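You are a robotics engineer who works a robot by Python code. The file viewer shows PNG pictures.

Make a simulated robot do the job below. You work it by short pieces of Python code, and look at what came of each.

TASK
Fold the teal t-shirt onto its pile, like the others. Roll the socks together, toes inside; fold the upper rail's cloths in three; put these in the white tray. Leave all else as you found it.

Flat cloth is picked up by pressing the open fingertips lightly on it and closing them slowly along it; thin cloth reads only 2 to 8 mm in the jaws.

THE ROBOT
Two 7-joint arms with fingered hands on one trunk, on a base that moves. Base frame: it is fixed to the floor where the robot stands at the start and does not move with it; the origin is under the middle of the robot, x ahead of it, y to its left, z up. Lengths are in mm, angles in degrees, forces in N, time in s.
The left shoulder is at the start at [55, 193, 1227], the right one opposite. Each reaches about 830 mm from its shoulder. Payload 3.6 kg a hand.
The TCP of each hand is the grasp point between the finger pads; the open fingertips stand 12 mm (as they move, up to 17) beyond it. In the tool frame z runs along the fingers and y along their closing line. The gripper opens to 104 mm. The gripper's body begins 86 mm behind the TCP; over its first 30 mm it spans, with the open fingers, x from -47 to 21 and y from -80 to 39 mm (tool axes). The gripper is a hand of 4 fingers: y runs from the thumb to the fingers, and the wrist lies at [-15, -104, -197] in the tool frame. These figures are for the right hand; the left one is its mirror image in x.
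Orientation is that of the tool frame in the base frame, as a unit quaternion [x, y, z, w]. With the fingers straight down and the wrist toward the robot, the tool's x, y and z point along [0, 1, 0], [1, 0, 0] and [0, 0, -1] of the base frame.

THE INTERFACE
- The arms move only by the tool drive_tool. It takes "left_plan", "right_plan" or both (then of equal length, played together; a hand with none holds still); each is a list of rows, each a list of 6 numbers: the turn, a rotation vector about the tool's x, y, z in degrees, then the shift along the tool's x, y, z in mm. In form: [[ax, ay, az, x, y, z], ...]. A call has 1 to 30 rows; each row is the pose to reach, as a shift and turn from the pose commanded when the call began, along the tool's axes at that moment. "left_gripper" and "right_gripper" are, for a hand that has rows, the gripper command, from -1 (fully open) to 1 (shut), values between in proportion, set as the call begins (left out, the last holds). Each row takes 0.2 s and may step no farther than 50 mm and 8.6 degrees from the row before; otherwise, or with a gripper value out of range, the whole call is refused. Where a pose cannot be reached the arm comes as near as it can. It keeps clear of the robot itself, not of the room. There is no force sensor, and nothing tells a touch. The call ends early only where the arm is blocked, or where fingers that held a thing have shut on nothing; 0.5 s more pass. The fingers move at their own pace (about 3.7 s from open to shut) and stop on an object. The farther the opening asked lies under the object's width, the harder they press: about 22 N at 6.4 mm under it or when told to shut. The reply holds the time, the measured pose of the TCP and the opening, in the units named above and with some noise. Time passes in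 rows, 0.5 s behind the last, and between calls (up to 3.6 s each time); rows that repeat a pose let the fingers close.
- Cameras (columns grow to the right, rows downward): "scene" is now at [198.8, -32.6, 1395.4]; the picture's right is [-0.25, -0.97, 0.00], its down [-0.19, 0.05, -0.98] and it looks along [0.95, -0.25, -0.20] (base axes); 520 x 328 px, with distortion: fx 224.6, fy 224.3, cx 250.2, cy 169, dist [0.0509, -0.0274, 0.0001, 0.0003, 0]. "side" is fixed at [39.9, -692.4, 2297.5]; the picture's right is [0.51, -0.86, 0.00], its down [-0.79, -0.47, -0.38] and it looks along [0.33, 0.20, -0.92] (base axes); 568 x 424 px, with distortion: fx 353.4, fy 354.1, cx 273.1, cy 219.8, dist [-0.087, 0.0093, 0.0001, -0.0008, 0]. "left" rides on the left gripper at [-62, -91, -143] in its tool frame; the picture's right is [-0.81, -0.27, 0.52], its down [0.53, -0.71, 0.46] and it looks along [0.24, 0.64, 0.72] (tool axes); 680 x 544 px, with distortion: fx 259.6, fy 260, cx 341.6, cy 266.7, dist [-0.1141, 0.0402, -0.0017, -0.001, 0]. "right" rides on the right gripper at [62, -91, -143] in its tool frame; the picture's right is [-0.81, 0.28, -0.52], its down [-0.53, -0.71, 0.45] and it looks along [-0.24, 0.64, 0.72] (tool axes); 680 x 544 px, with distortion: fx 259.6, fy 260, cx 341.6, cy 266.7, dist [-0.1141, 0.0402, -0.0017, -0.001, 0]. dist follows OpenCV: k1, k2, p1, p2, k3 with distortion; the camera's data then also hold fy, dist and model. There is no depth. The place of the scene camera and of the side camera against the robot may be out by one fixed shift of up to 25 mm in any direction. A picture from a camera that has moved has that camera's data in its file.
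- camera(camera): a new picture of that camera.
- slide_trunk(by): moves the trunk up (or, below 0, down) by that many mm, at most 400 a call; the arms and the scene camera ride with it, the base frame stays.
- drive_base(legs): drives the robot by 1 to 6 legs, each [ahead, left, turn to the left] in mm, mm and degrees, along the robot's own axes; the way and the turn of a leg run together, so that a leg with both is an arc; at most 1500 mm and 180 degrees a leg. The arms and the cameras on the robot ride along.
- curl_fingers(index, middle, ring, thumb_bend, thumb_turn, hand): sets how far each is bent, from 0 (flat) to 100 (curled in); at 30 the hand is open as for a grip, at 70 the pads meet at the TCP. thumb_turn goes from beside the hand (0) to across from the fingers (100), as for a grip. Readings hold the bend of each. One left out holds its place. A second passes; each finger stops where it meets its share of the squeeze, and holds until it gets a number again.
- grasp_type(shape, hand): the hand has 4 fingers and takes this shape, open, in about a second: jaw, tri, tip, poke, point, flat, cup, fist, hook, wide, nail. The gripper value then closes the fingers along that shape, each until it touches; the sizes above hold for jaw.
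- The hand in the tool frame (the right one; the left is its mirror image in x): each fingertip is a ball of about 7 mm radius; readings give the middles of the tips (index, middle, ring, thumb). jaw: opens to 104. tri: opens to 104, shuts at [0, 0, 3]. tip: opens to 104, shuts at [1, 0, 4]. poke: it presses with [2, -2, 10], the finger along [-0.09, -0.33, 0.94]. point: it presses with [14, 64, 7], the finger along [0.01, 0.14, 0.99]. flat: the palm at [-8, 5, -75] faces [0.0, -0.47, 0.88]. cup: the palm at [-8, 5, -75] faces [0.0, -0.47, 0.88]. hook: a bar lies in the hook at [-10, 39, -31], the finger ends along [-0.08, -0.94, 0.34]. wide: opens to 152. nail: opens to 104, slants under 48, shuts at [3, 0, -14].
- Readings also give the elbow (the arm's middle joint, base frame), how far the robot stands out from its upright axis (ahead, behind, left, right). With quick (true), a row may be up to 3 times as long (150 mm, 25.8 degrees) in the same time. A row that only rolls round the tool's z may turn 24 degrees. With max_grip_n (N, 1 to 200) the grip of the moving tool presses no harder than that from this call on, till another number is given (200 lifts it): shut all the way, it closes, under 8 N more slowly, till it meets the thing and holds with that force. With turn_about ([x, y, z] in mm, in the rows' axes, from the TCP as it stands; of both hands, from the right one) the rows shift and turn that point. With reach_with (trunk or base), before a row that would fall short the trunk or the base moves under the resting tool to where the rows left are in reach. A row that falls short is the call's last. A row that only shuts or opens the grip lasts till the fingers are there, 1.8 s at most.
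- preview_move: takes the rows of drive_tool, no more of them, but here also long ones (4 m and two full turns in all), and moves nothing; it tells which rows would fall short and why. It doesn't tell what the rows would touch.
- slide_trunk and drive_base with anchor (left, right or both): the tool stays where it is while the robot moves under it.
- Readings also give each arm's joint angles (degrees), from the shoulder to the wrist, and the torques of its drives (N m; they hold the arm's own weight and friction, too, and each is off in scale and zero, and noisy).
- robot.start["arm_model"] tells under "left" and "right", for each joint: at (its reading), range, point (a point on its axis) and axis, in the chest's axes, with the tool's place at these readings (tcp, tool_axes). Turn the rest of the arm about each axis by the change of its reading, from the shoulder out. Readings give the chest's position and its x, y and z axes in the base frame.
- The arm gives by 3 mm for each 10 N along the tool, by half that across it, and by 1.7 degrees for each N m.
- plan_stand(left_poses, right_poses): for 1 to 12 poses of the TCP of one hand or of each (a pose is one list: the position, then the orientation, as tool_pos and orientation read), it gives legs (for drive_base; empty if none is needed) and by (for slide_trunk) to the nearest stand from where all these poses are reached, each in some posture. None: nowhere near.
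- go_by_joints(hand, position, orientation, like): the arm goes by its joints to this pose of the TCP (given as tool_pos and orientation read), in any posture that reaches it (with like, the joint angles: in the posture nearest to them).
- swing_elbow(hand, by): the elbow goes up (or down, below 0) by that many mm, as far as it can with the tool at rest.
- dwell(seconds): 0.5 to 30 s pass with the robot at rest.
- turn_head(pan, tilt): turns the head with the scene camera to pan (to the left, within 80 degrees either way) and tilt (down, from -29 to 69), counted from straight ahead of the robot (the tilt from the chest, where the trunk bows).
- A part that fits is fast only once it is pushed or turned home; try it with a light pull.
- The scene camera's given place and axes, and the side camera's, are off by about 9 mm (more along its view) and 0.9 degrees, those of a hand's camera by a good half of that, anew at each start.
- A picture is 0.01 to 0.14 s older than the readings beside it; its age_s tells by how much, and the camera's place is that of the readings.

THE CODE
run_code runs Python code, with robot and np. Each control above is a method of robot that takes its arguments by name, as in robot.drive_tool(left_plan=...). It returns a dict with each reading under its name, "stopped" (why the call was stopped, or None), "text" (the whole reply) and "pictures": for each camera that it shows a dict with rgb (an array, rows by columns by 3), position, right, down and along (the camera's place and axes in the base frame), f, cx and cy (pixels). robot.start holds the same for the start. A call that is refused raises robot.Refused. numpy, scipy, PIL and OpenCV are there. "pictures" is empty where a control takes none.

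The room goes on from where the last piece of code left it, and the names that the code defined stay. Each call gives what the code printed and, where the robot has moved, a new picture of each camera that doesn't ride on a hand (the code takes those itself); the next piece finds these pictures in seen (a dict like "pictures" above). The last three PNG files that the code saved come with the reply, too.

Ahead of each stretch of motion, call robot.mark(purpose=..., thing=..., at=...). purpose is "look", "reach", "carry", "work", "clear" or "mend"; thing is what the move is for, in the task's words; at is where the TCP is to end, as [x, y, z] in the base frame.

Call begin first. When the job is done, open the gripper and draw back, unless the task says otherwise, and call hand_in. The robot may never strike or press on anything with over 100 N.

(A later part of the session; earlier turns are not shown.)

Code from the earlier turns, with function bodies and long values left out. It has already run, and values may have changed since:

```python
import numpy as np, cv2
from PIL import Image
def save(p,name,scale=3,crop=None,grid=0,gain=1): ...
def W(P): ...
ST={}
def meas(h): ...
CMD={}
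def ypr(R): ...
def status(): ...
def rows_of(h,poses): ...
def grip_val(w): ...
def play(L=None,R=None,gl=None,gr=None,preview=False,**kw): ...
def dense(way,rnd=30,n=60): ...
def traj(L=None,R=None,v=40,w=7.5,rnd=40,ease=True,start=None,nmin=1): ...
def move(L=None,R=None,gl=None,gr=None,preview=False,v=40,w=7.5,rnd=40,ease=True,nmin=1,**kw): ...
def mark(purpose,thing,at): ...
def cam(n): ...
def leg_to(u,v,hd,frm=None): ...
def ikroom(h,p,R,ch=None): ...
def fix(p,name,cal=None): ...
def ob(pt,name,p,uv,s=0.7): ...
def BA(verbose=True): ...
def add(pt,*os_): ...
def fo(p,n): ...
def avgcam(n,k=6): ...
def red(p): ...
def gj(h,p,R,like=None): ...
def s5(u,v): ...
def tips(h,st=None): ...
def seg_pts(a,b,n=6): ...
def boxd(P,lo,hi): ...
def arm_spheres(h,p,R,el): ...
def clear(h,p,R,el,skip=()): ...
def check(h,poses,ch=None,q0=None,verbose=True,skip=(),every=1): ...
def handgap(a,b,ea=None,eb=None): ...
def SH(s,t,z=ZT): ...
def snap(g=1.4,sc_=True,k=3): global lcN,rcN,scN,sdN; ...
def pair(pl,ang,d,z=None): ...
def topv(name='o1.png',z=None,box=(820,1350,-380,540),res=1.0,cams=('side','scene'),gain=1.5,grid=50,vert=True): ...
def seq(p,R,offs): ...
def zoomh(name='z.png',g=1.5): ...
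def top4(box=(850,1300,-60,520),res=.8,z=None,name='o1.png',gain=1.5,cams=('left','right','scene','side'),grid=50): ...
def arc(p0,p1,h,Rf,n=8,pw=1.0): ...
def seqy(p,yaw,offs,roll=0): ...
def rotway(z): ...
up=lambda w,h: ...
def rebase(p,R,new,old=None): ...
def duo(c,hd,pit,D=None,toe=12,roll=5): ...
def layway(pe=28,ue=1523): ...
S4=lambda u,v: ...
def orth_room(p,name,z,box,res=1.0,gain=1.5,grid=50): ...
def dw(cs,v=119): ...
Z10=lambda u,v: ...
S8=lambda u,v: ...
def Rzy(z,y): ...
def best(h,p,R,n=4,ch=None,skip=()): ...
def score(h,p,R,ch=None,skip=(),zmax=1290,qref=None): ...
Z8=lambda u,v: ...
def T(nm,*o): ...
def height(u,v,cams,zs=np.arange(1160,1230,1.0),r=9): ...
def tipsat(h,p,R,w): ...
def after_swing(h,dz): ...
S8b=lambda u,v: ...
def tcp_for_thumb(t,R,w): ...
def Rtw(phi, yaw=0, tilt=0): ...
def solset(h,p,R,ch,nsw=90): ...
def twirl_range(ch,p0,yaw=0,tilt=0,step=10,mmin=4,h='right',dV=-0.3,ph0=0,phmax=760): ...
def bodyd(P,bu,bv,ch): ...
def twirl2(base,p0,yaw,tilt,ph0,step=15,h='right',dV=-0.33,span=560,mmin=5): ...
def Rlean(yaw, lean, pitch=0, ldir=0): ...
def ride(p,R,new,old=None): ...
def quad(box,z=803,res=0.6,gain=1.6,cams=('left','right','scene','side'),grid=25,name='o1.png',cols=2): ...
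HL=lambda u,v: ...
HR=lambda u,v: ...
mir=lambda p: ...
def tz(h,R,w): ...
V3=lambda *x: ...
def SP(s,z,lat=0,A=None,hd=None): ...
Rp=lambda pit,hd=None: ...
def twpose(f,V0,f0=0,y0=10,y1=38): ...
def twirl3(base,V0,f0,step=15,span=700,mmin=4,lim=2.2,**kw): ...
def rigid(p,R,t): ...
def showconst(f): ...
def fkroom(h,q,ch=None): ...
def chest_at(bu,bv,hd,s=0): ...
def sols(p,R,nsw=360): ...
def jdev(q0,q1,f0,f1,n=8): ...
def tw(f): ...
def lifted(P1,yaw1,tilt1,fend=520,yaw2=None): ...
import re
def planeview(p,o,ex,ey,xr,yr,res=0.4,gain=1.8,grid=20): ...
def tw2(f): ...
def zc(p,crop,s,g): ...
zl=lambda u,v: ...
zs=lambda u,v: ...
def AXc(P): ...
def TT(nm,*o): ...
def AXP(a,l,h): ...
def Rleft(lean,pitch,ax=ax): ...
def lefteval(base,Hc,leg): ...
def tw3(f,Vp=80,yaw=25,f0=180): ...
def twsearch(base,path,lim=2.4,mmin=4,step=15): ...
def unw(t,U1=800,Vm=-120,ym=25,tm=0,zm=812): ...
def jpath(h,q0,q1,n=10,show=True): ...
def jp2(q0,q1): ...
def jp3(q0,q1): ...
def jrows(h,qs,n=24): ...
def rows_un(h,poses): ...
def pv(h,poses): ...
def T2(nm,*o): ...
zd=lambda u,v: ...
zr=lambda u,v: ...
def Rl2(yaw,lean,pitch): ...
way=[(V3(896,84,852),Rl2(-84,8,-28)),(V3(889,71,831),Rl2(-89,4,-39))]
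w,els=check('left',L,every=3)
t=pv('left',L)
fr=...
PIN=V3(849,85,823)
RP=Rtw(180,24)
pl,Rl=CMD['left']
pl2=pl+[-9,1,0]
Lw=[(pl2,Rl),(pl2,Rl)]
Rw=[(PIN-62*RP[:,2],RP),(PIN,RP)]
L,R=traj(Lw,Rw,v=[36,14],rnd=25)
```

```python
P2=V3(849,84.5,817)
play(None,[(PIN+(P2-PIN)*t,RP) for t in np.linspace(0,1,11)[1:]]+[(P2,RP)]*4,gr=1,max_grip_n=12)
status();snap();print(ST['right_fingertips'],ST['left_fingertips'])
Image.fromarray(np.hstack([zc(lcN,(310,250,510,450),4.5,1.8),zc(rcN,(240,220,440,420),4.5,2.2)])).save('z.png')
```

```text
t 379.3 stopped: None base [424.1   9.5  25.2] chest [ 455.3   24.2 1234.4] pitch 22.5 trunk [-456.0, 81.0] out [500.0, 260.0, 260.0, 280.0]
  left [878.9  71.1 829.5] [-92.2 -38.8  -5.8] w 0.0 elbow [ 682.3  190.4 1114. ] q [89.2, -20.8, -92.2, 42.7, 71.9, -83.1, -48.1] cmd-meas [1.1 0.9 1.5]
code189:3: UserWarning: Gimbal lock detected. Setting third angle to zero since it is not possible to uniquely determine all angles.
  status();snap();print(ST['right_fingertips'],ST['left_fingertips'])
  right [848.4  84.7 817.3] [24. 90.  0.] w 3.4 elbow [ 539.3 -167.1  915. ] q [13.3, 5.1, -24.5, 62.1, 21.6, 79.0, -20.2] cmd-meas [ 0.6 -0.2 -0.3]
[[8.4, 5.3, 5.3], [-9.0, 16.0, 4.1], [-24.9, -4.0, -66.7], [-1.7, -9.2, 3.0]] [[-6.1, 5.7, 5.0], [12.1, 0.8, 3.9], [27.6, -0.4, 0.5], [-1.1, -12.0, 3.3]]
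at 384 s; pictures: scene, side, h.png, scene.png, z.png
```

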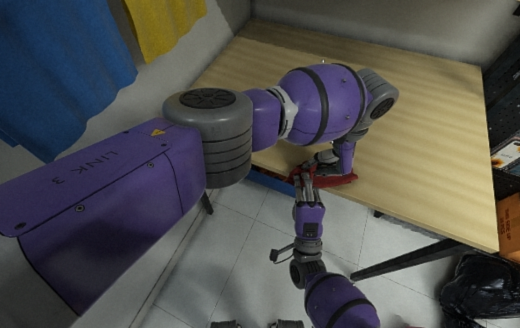

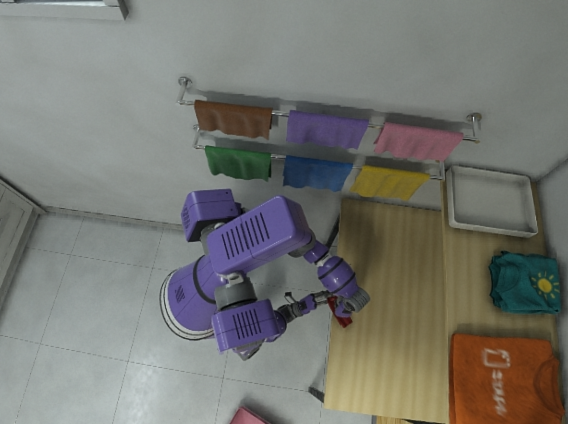

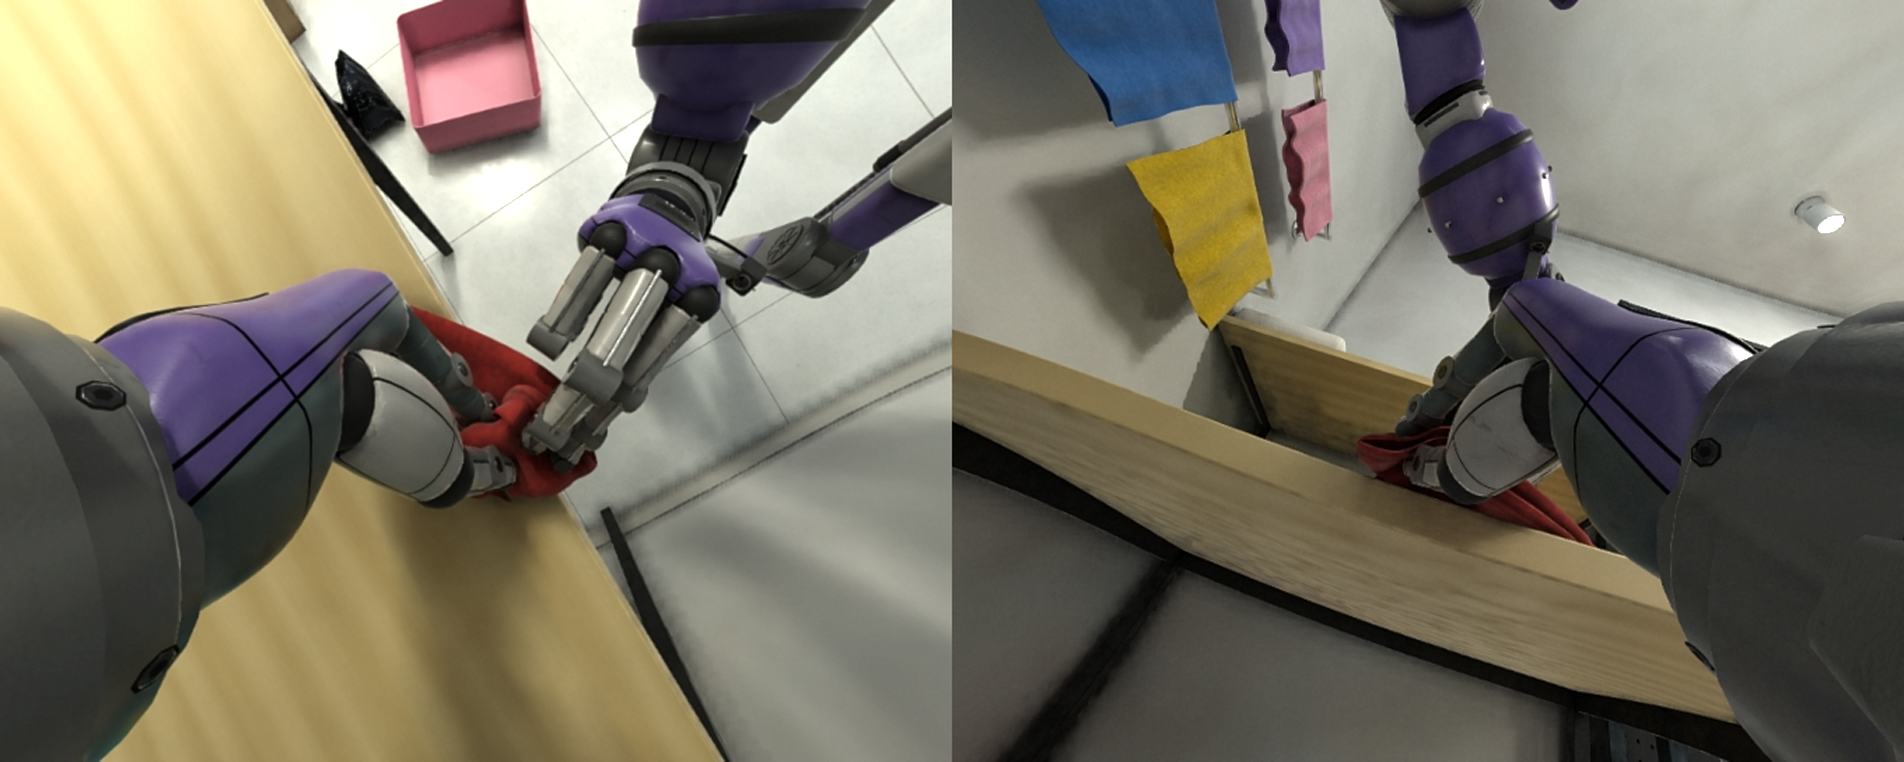

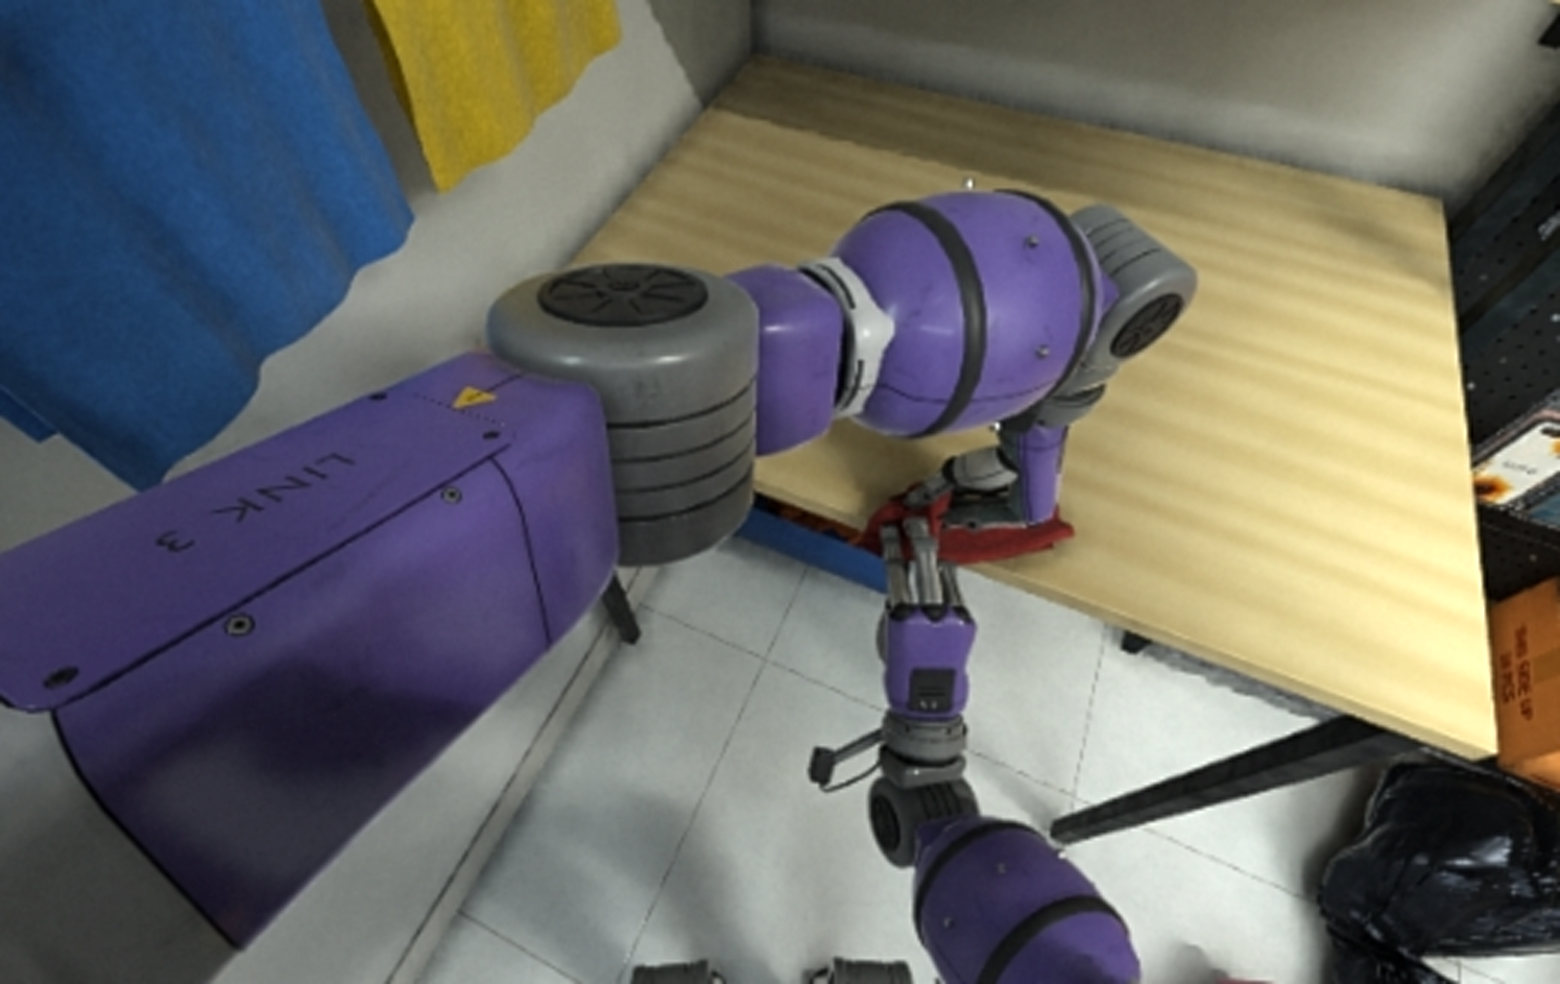

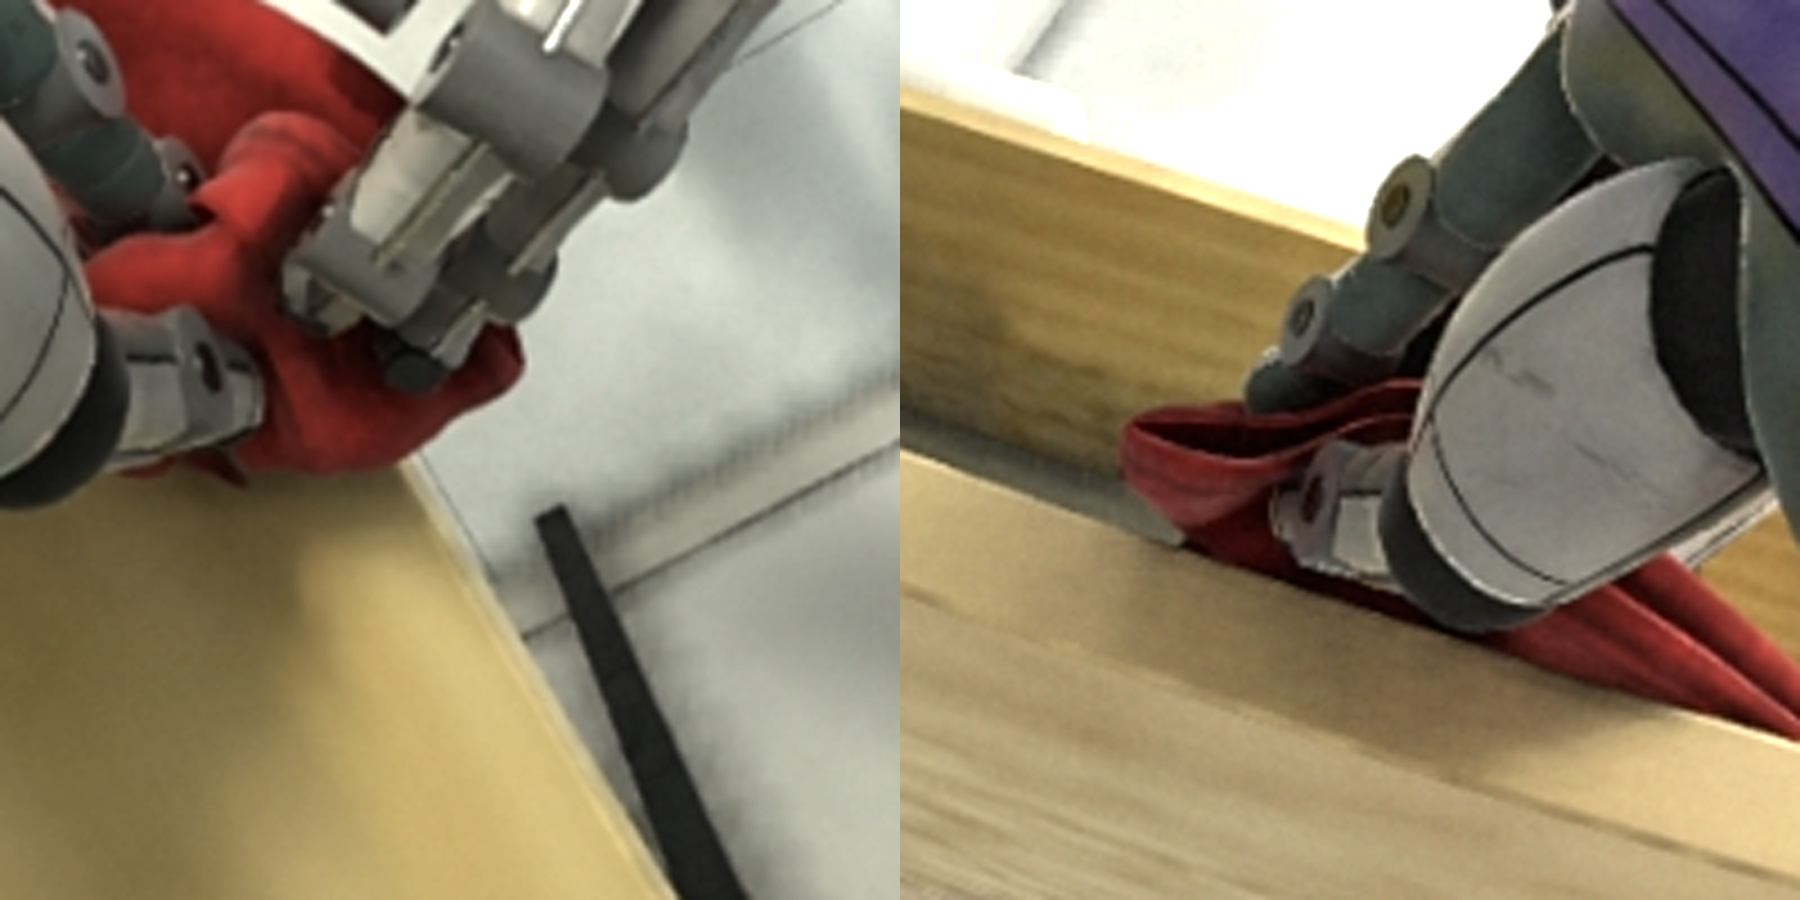

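```python
pl,Rl=CMD['left']
a=pl-6*Rl[:,1]+[2,0,1]
L=[(pl+(a-pl)*t,Rl) for t in(.3,.7,1)]
way=[(a+[5,-16,16],Rl2(-88,4,-30)),(a+[14,-22,60],Rl2(-82,4,-15)),(V3(905,75,935),Rl2(-68,5,5))]
L2,_=traj(way,None,v=[8,18,25],w=7,rnd=10,start={'left':L[-1]});L=L+L2
print(pv('left',L));w,els=check('left',L,every=4)
mark('clear','socks',way[-1][0])
play(L,None,gl=grip_val(20));status();snap();print(ST['right_fingertips'])
quad((790,1030,-120,180),z=812,res=0.5);save(lcN,'z.png',scale=5,crop=(340,220,560,420),gain=1.8)
```

```text
ok
l 0 [881.  73. 832.] [-92. -39.  -5.] d 578 q [ 89. -20. -92.  44.  71. -83. -48.] el [ 682.  196. 1114.] m 3 clr 48 table 4
l 4 [885.  68. 844.] [-91. -34.  -5.] d 573 q [ 92. -18. -92.  47.  77. -81. -48.] el [ 686.  210. 1123.] m 5 clr 63 table 4
l 8 [896.  56. 897.] [-82. -14.  -4.] d 548 q [ 91.  -6. -78.  60.  83. -77. -44.] el [ 677.  273. 1120.] m 17 clr 115 low 5
l 12 [905.  75. 935.] [-68.   5.  -5.] d 510 q [ 87.   9. -71.  76.  89. -64. -35.] el [ 640.  347. 1100.] m 32 clr 41 low 5
t 387.3 stopped: None base [424.1   9.5  25.2] chest [ 455.1   24.  1235. ] pitch 22.4 trunk [-456.0, 81.0] out [560.0, 260.0, 290.0, 280.0]
  left [903.8  73.9 933.8] [-67.5   4.5  -5.2] w 19.1 elbow [ 645.7  354.3 1122. ] q [91.7, 9.9, -78.9, 75.6, 95.4, -58.6, -35.0] cmd-meas [1.2 1.1 1.2]
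  right [848.9  83.8 815.7] [ 0.6 89.8 23.3] w 2.8 elbow [ 539.7 -166.1  915. ] q [13.4, 5.0, -24.5, 61.5, 21.7, 79.2, -20.0] cmd-meas [0.1 0.7 1.3]
[[8.4, 5.3, 5.3], [-8.6, 12.4, 2.5], [-24.9, -4.0, -66.7], [-1.5, -10.2, 4.0]]
at 387 s; pictures: scene, side, scene.png, o1.png, z.png
```

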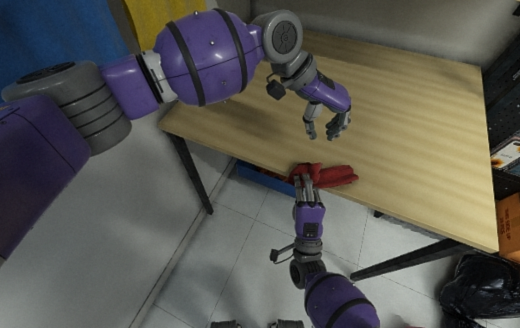

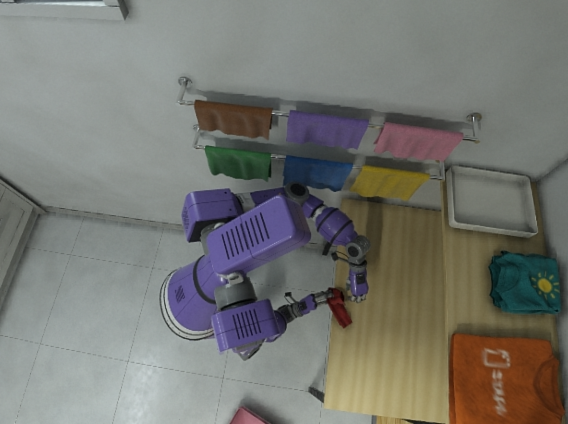

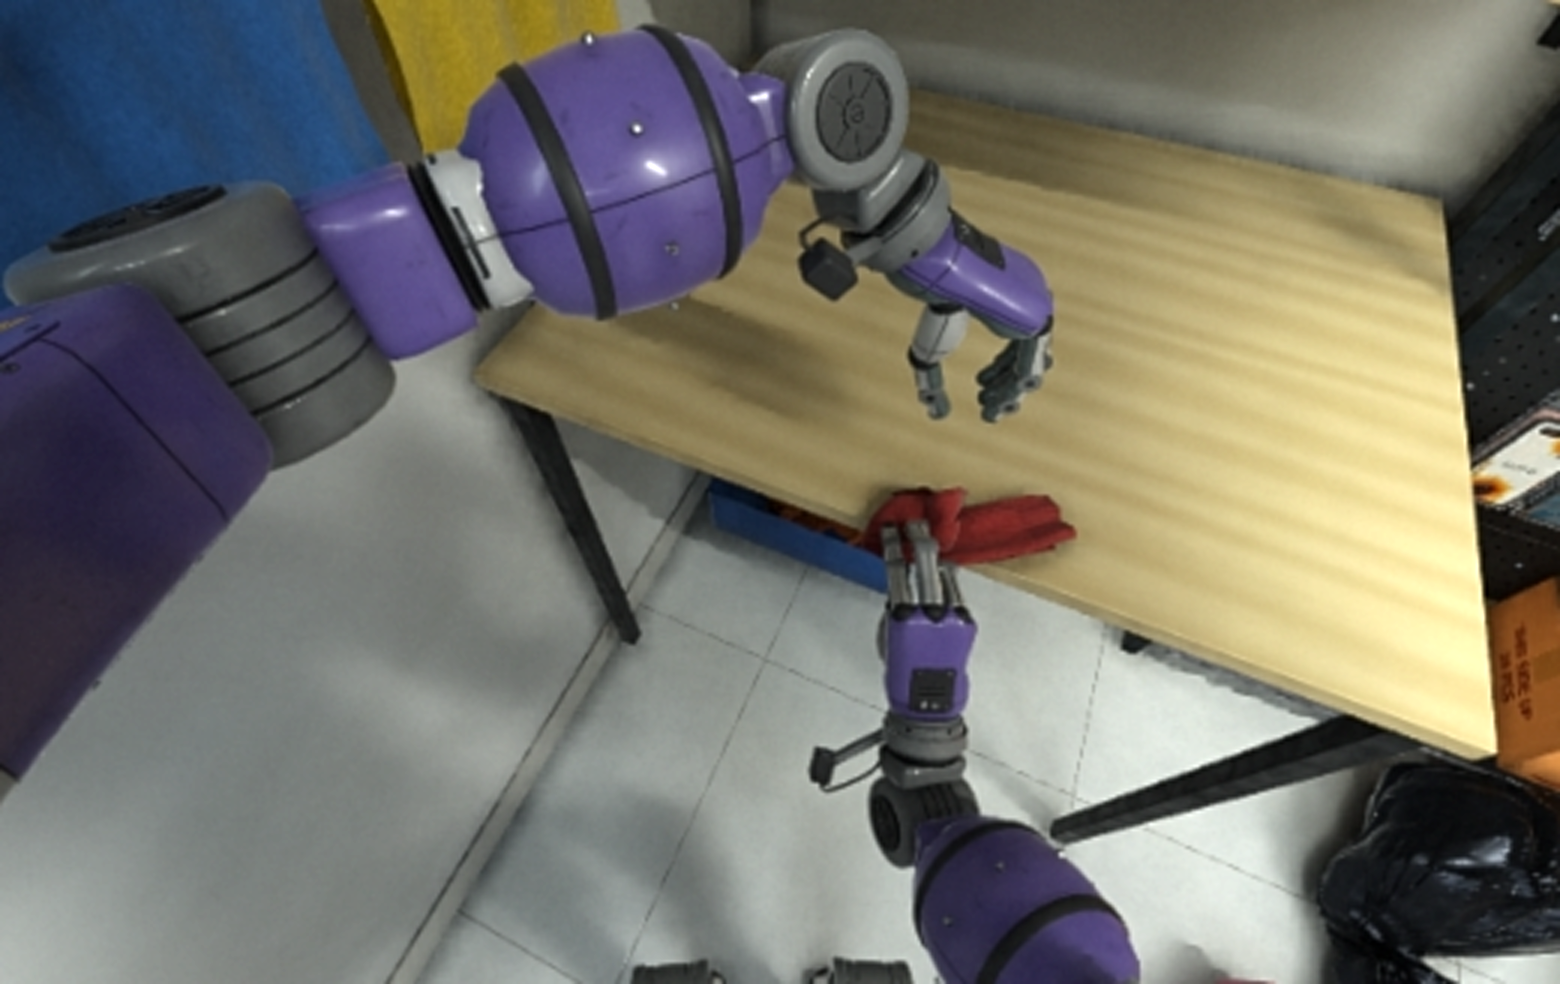

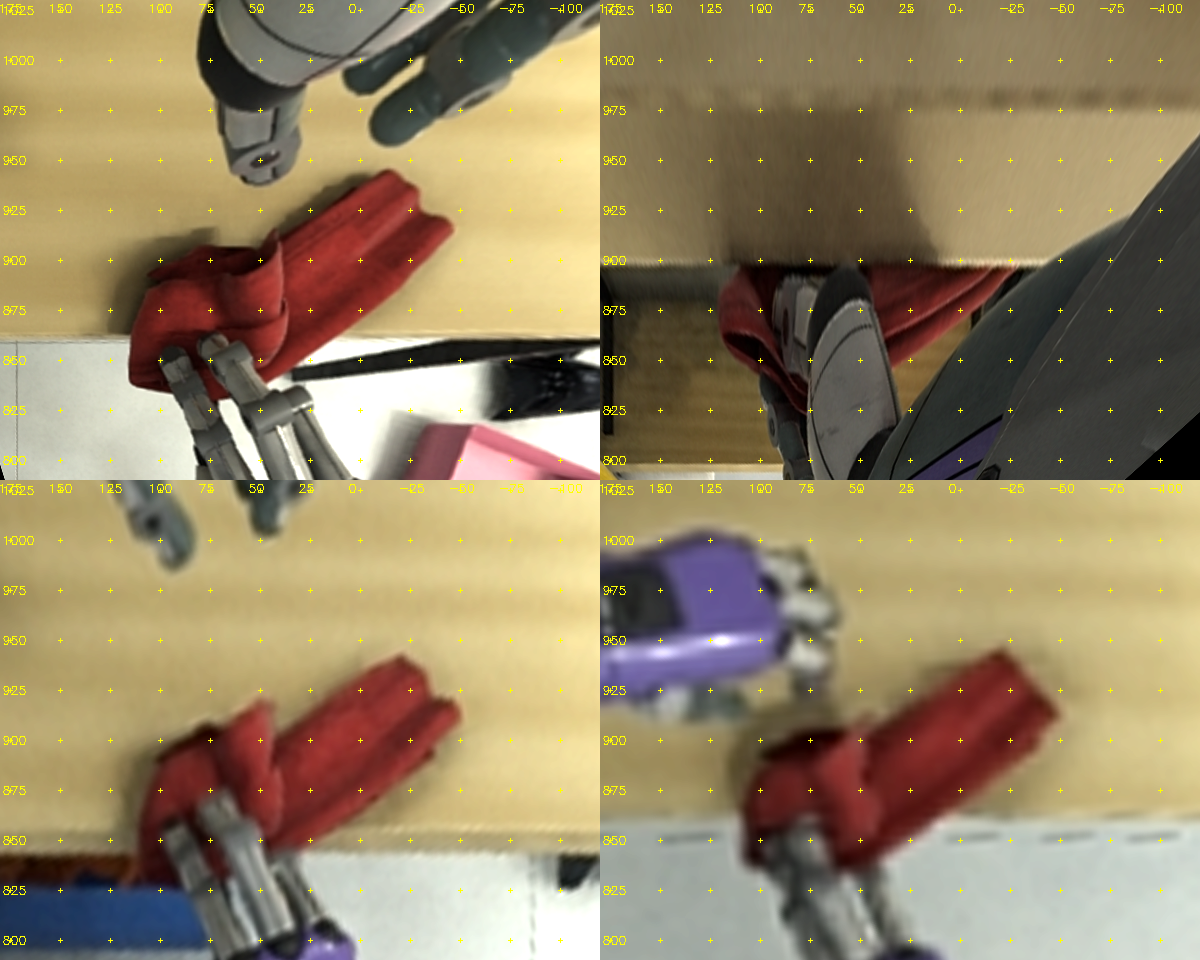

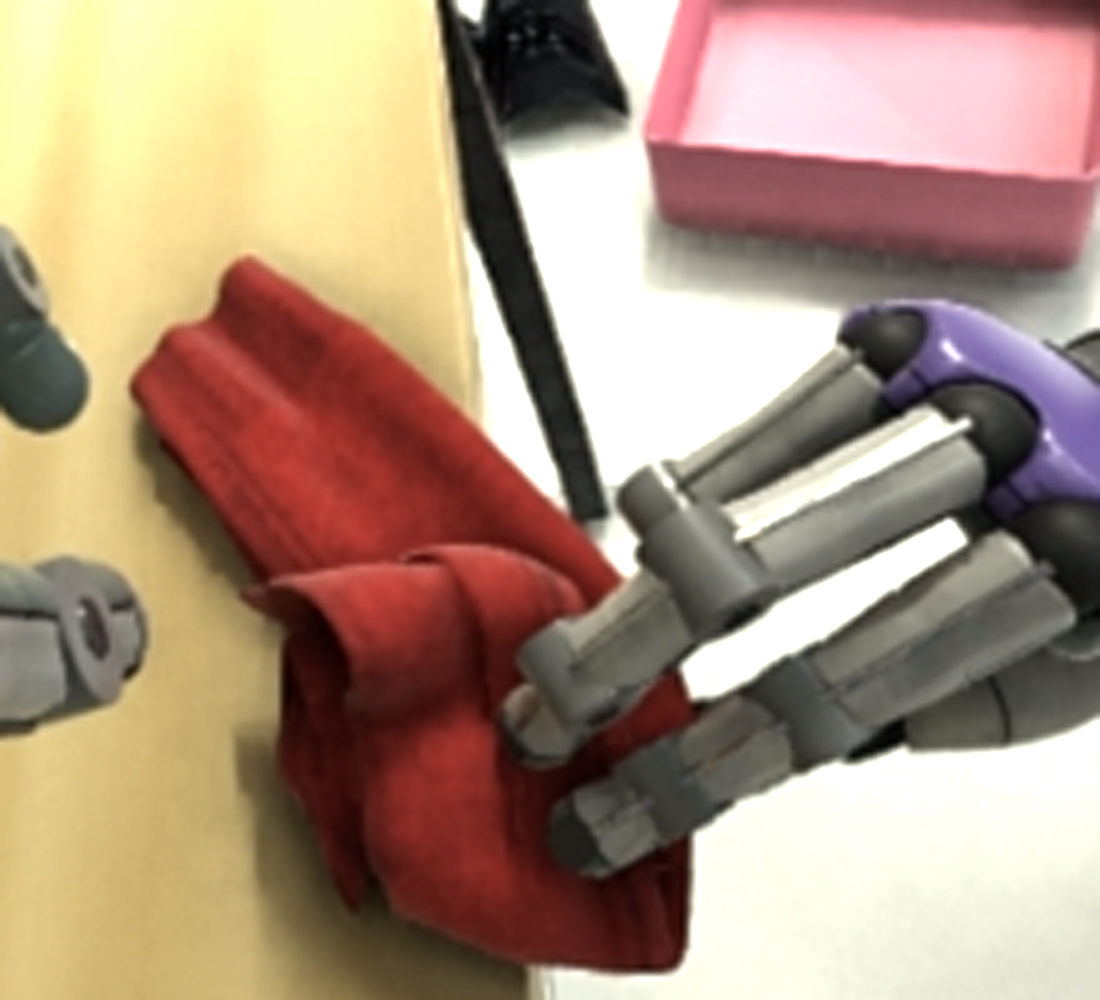

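```python
def tw4(f):
    g=f-180
    V=84.5+np.interp(g,[0,90,180,270,320],[0,-22,-44,-62,-70]);z=np.interp(g,[0,40,90,180,320],[817,826,830,828,830])
    return V3(849,V,z),Rtw(f,np.interp(g,[0,90],[24,22]))
print(pv('right',[tw4(f) for f in np.arange(192,501,12)]))
mark('work','socks',tw4(480)[0])
play(None,[tw4(f) for f in[184]+list(np.arange(192,329,8))+[332]]);status();snap();print(ST['right_fingertips'])
quad((790,1030,-120,180),z=812,res=0.5);save(lcN,'z.png',scale=5,crop=(340,220,560,420),gain=1.8)
```

```text
ok
t 391.8 stopped: None base [424.1   9.5  25.2] chest [ 454.9   24.  1235.1] pitch 22.4 trunk [-456.0, 81.0] out [560.0, 260.0, 290.0, 320.0]
  left [903.9  74.  933.6] [-67.5   4.5  -5.2] w 19.1 elbow [ 645.7  354.3 1122. ] q [91.7, 9.8, -79.0, 75.5, 95.4, -58.7, -35.1] cmd-meas [1.1 1.  1.4]
  right [848.5  47.3 827.6] [-68.3 -62.1  90. ] w 2.4 elbow [ 515.1 -227.4  928. ] q [4.7, 14.4, -36.4, 115.4, 127.0, 67.9, 38.1] cmd-meas [0.5 0.  1. ]
[[7.9, 2.8, 3.8], [-9.0, 12.5, 3.1], [-24.9, -4.0, -66.7], [-5.3, -9.7, 1.7]]
at 392 s; pictures: scene, side, scene.png, o1.png, z.png
```

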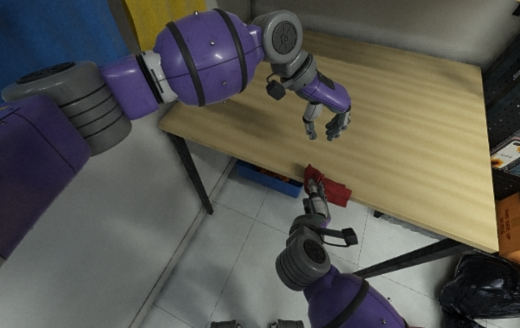

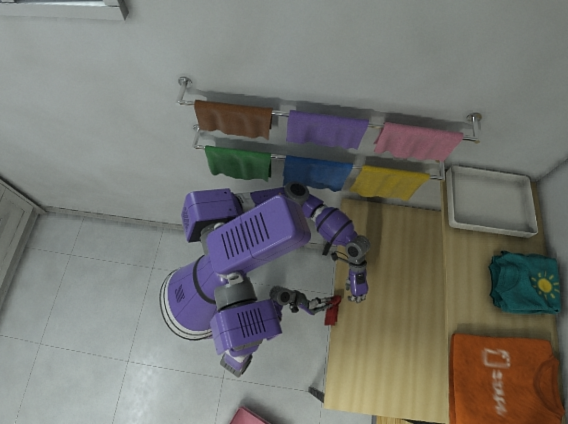

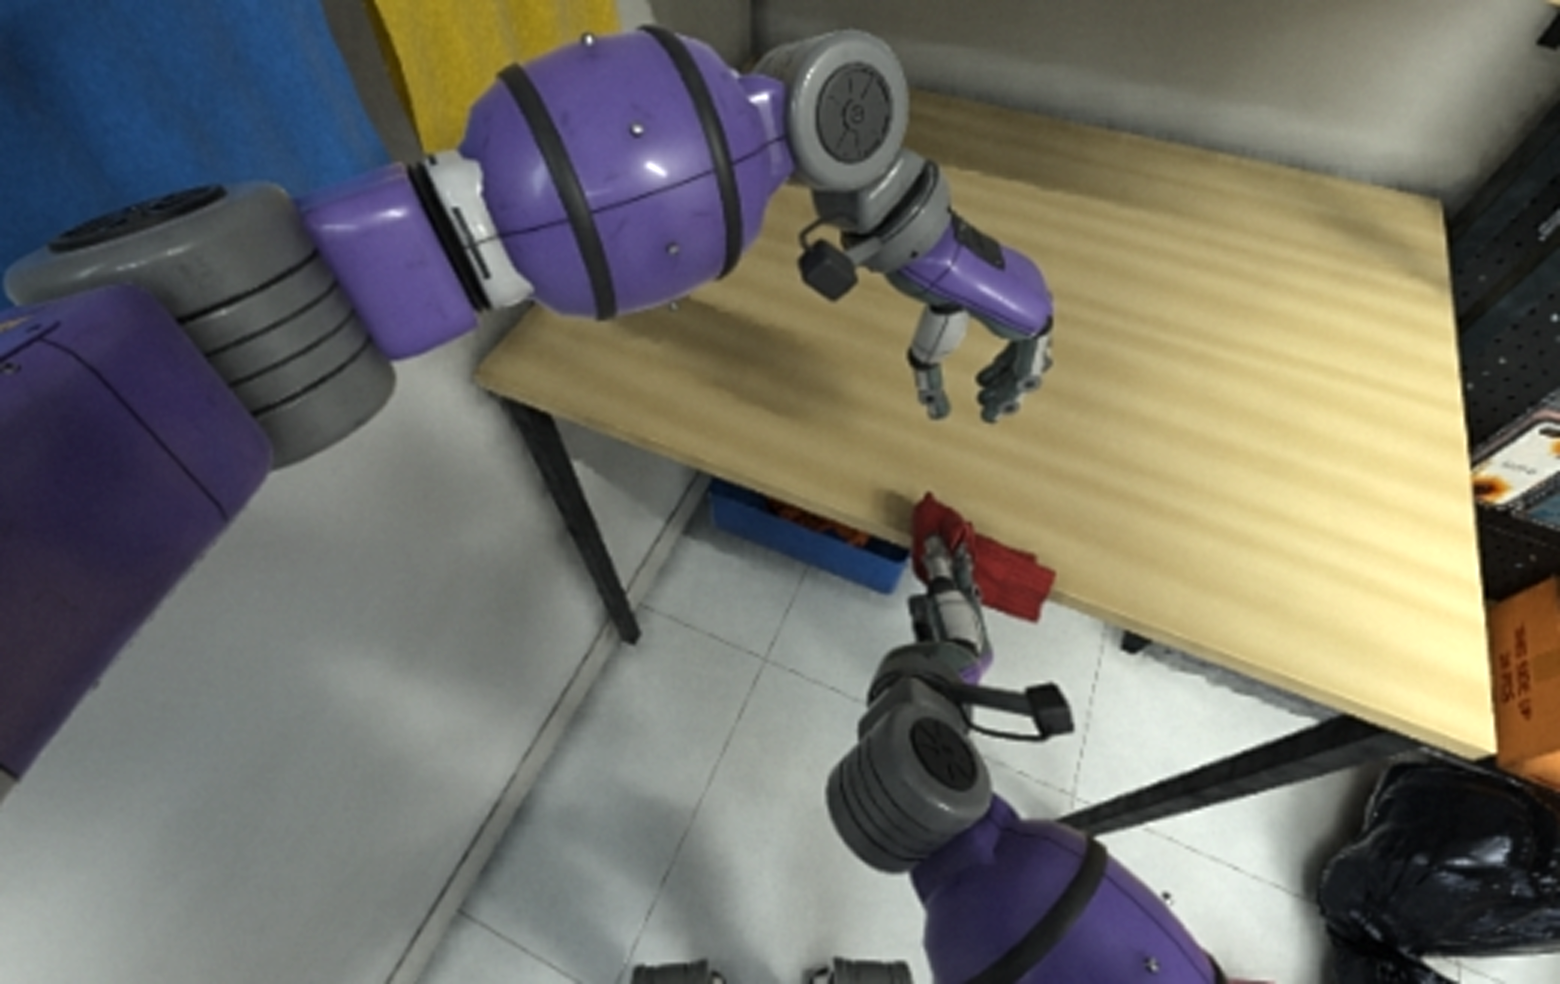

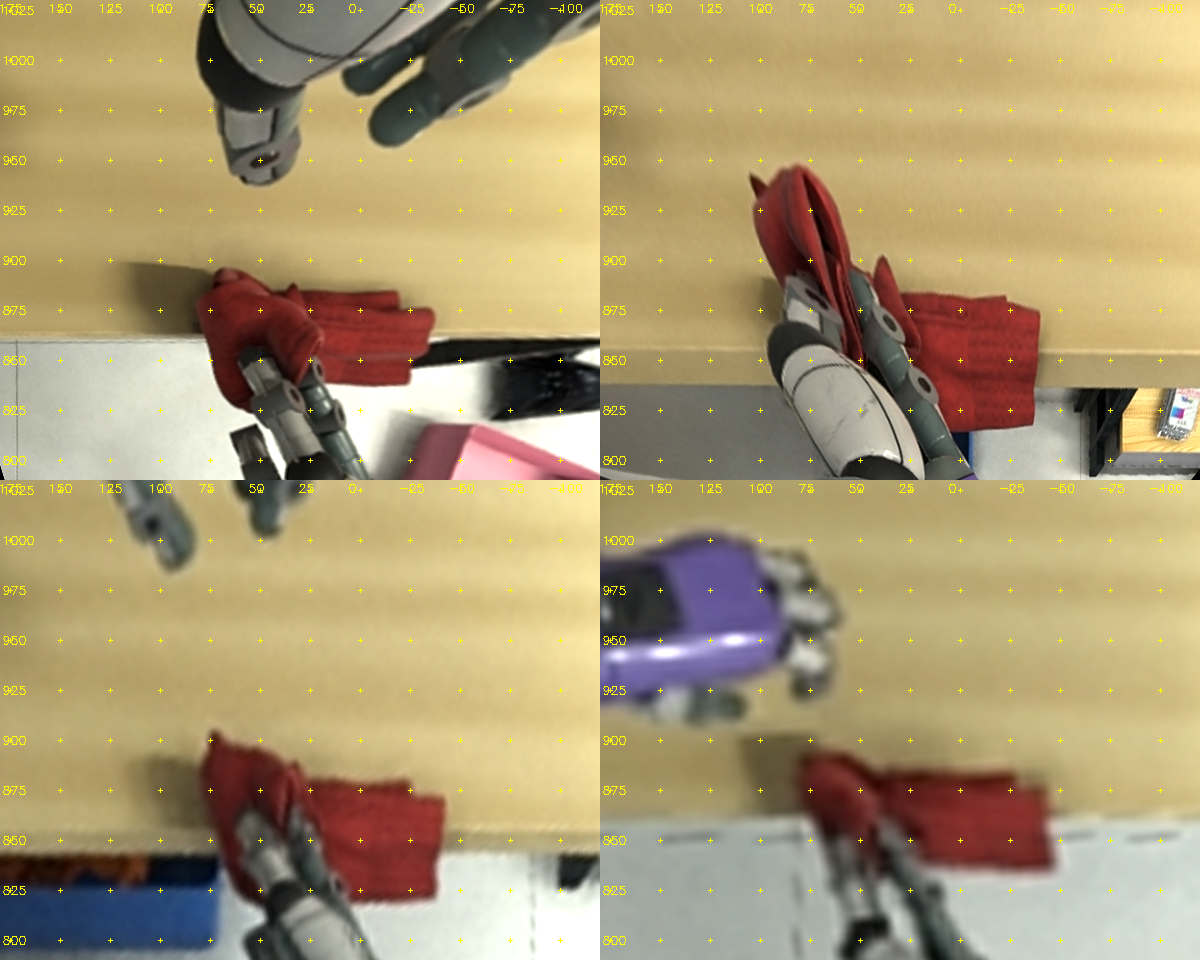

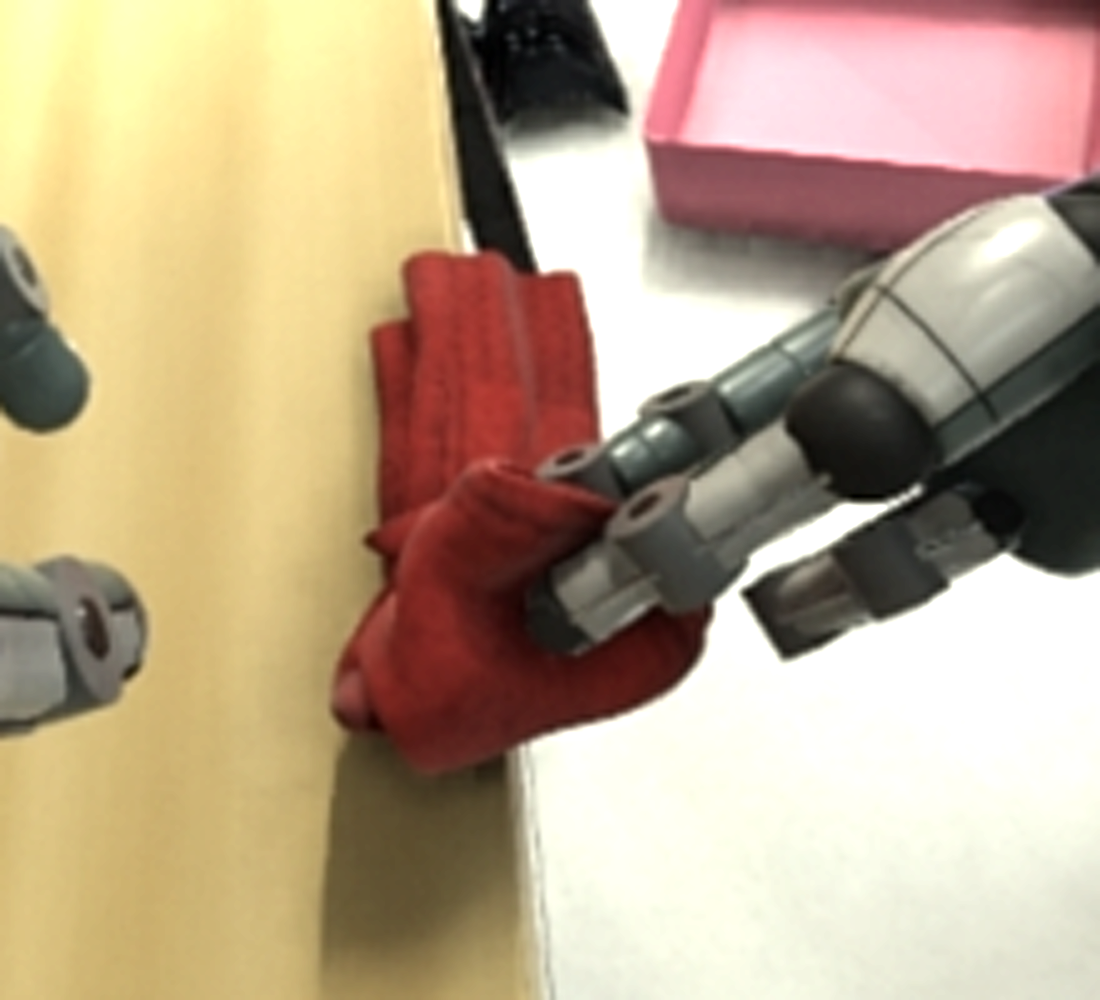

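```python
pr0=CMD['right'][0]
for P1 in((875,-40,930),(900,-40,940)):
  for yaw,tl in((22,30),(10,30),(35,30),(22,20),(22,40)):
    way=[(pr0+(V3(*P1)-pr0)*t,Rtw(332+13*t,22+(yaw-22)*t,tl*t)) for t in(.25,.5,.75,1)]+[(V3(*P1),Rtw(f,yaw,tl)) for f in np.arange(353,510,8)]
    t=pv('right',way);m=re.search(r'row (\d+)',t);print(P1,yaw,tl,'ok' if not m else (345+8*(int(m.group(1))-4),t[t.find('('):][:50]))
```

```text
(875, -40, 930) 22 30 (345, "(row 4: the arm would meet the robot's body; short")
(875, -40, 930) 10 30 (353, "(row 5: the arm would meet the robot's body; short")
(875, -40, 930) 35 30 (337, "(row 3: the arm would meet the robot's body; short")
(875, -40, 930) 22 20 (345, '(row 4: joint 4, 5 at its end (1 is at the shoulde')
(875, -40, 930) 22 40 (345, "(row 4: the arm would meet the robot's body; short")
(900, -40, 940) 22 30 (345, "(row 4: the arm would meet the robot's body; short")
(900, -40, 940) 10 30 (361, "(row 6: the arm would meet the robot's body; short")
(900, -40, 940) 35 30 (337, "(row 3: the arm would meet the robot's body; short")
(900, -40, 940) 22 20 (345, "(row 4: the arm would meet the robot's body; short")
(900, -40, 940) 22 40 (345, "(row 4: the arm would meet the robot's body; short")
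at 392 s; pictures: scene, side
```

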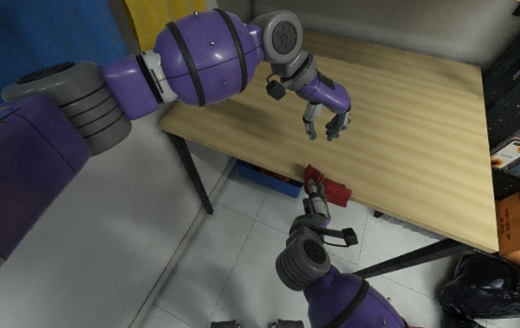

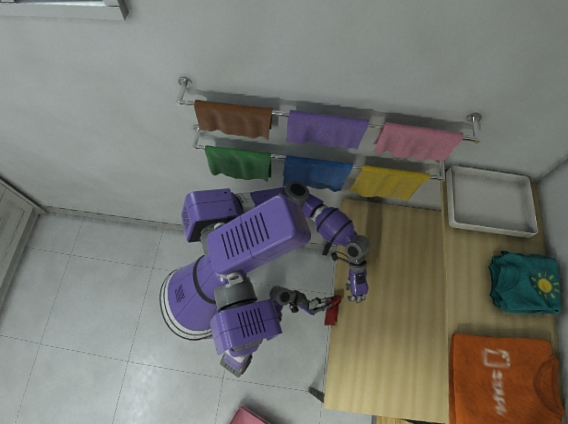

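```python
for P1 in((990,-60,900),(1050,-60,900)):
  for yaw,tl in((22,30),(5,30),(35,30),(22,20)):
    way=[(V3(875,-10,875),Rtw(335,22,10))]+[(V3(875,-10,875)+(V3(*P1)-V3(875,-10,875))*t,Rtw(335+10*t,22+(yaw-22)*t,10+(tl-10)*t)) for t in(.33,.66,1)]+[(V3(*P1),Rtw(f,yaw,tl)) for f in np.arange(353,510,8)]
    t=pv('right',way);m=re.search(r'row (\d+)',t);print(P1,yaw,tl,'ok' if not m else (345+8*(int(m.group(1))-4),t[t.find('('):][:50]))
```

```text
(990, -60, 900) 22 30 (337, "(row 3: the arm would meet the robot's body; short")
(990, -60, 900) 5 30 (377, "(row 8: the arm would meet the robot's body; short")
(990, -60, 900) 35 30 (329, "(row 2: the arm would meet the robot's body; short")
(990, -60, 900) 22 20 (337, "(row 3: the arm would meet the robot's body; short")
(1050, -60, 900) 22 30 (337, "(row 3: the arm would meet the robot's body; short")
(1050, -60, 900) 5 30 (401, '(row 11: joint 2, 5 at its end (1 is at the should')
(1050, -60, 900) 35 30 (329, "(row 2: the arm would meet the robot's body; short")
(1050, -60, 900) 22 20 (337, "(row 3: the arm would meet the robot's body; short")
at 392 s; pictures: scene, side
```

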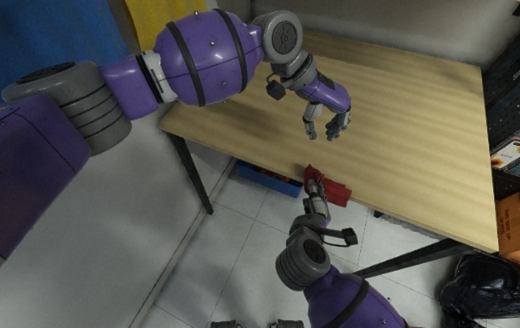

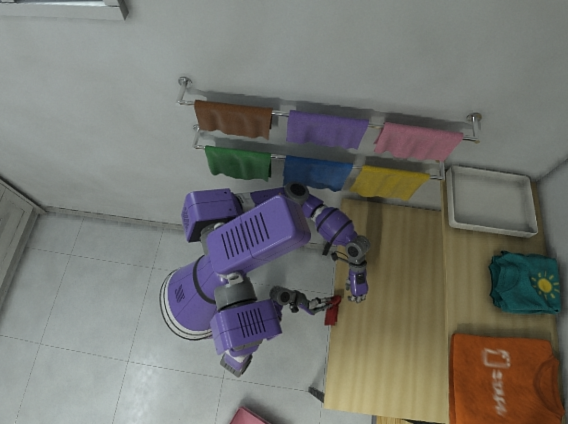

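```python
def tw5(f):
    g=f-332
    return V3(850,47.3-np.interp(g,[0,80,160],[0,46,82]),np.interp(g,[0,160],[828.6,830])),Rtw(f,np.interp(g,[0,70],[22,10]))
t=pv('right',[tw5(f) for f in np.arange(340,501,8)]);print(t)
t2=pv('right',[tw5(f) for f in np.arange(340,413,8)]);print(t2)
```

```text
ok
ok
at 392 s; pictures: scene, side
```

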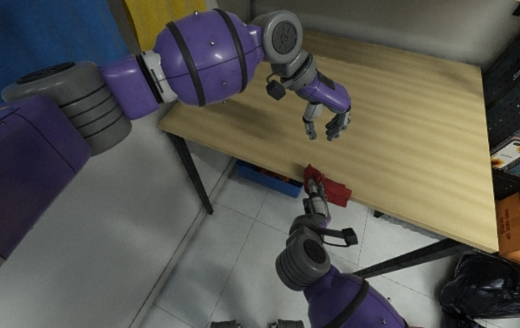

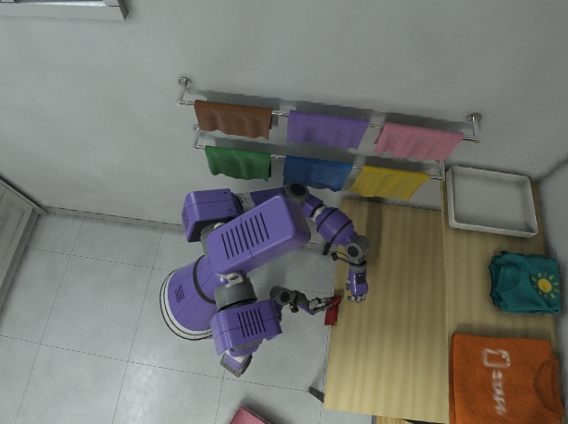

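```python
play(None,[tw5(f) for f in[336]+list(np.arange(344,417,8))+[421]]);status();snap();print(ST['right_fingertips'])
quad((790,1030,-120,180),z=812,res=0.5);save(lcN,'z.png',scale=5,crop=(340,220,560,420),gain=1.8)
```

```text
t 394.6 stopped: None base [424.1   9.5  25.2] chest [ 455.4   24.1 1234.1] pitch 22.6 trunk [-456.0, 81.0] out [560.0, 260.0, 290.0, 400.0]
  left [904.2  73.9 933.7] [-67.5   4.5  -5.2] w 19.1 elbow [ 645.7  354.3 1122. ] q [91.9, 9.8, -78.9, 75.6, 95.4, -58.7, -34.9] cmd-meas [0.8 1.1 1.3]
  right [849.9  -3.5 828.6] [100.  -28.9 -89.9] w 2.4 elbow [ 483.5 -323.7  981. ] q [-13.0, 26.6, -12.8, 119.3, 147.2, 7.3, 113.9] cmd-meas [0.1 0.7 0.8]
[[7.9, 2.8, 3.8], [-9.0, 12.5, 3.1], [-24.9, -4.0, -66.7], [-6.5, -7.4, 2.3]]
at 396 s; pictures: scene, side, scene.png, o1.png, z.png
```

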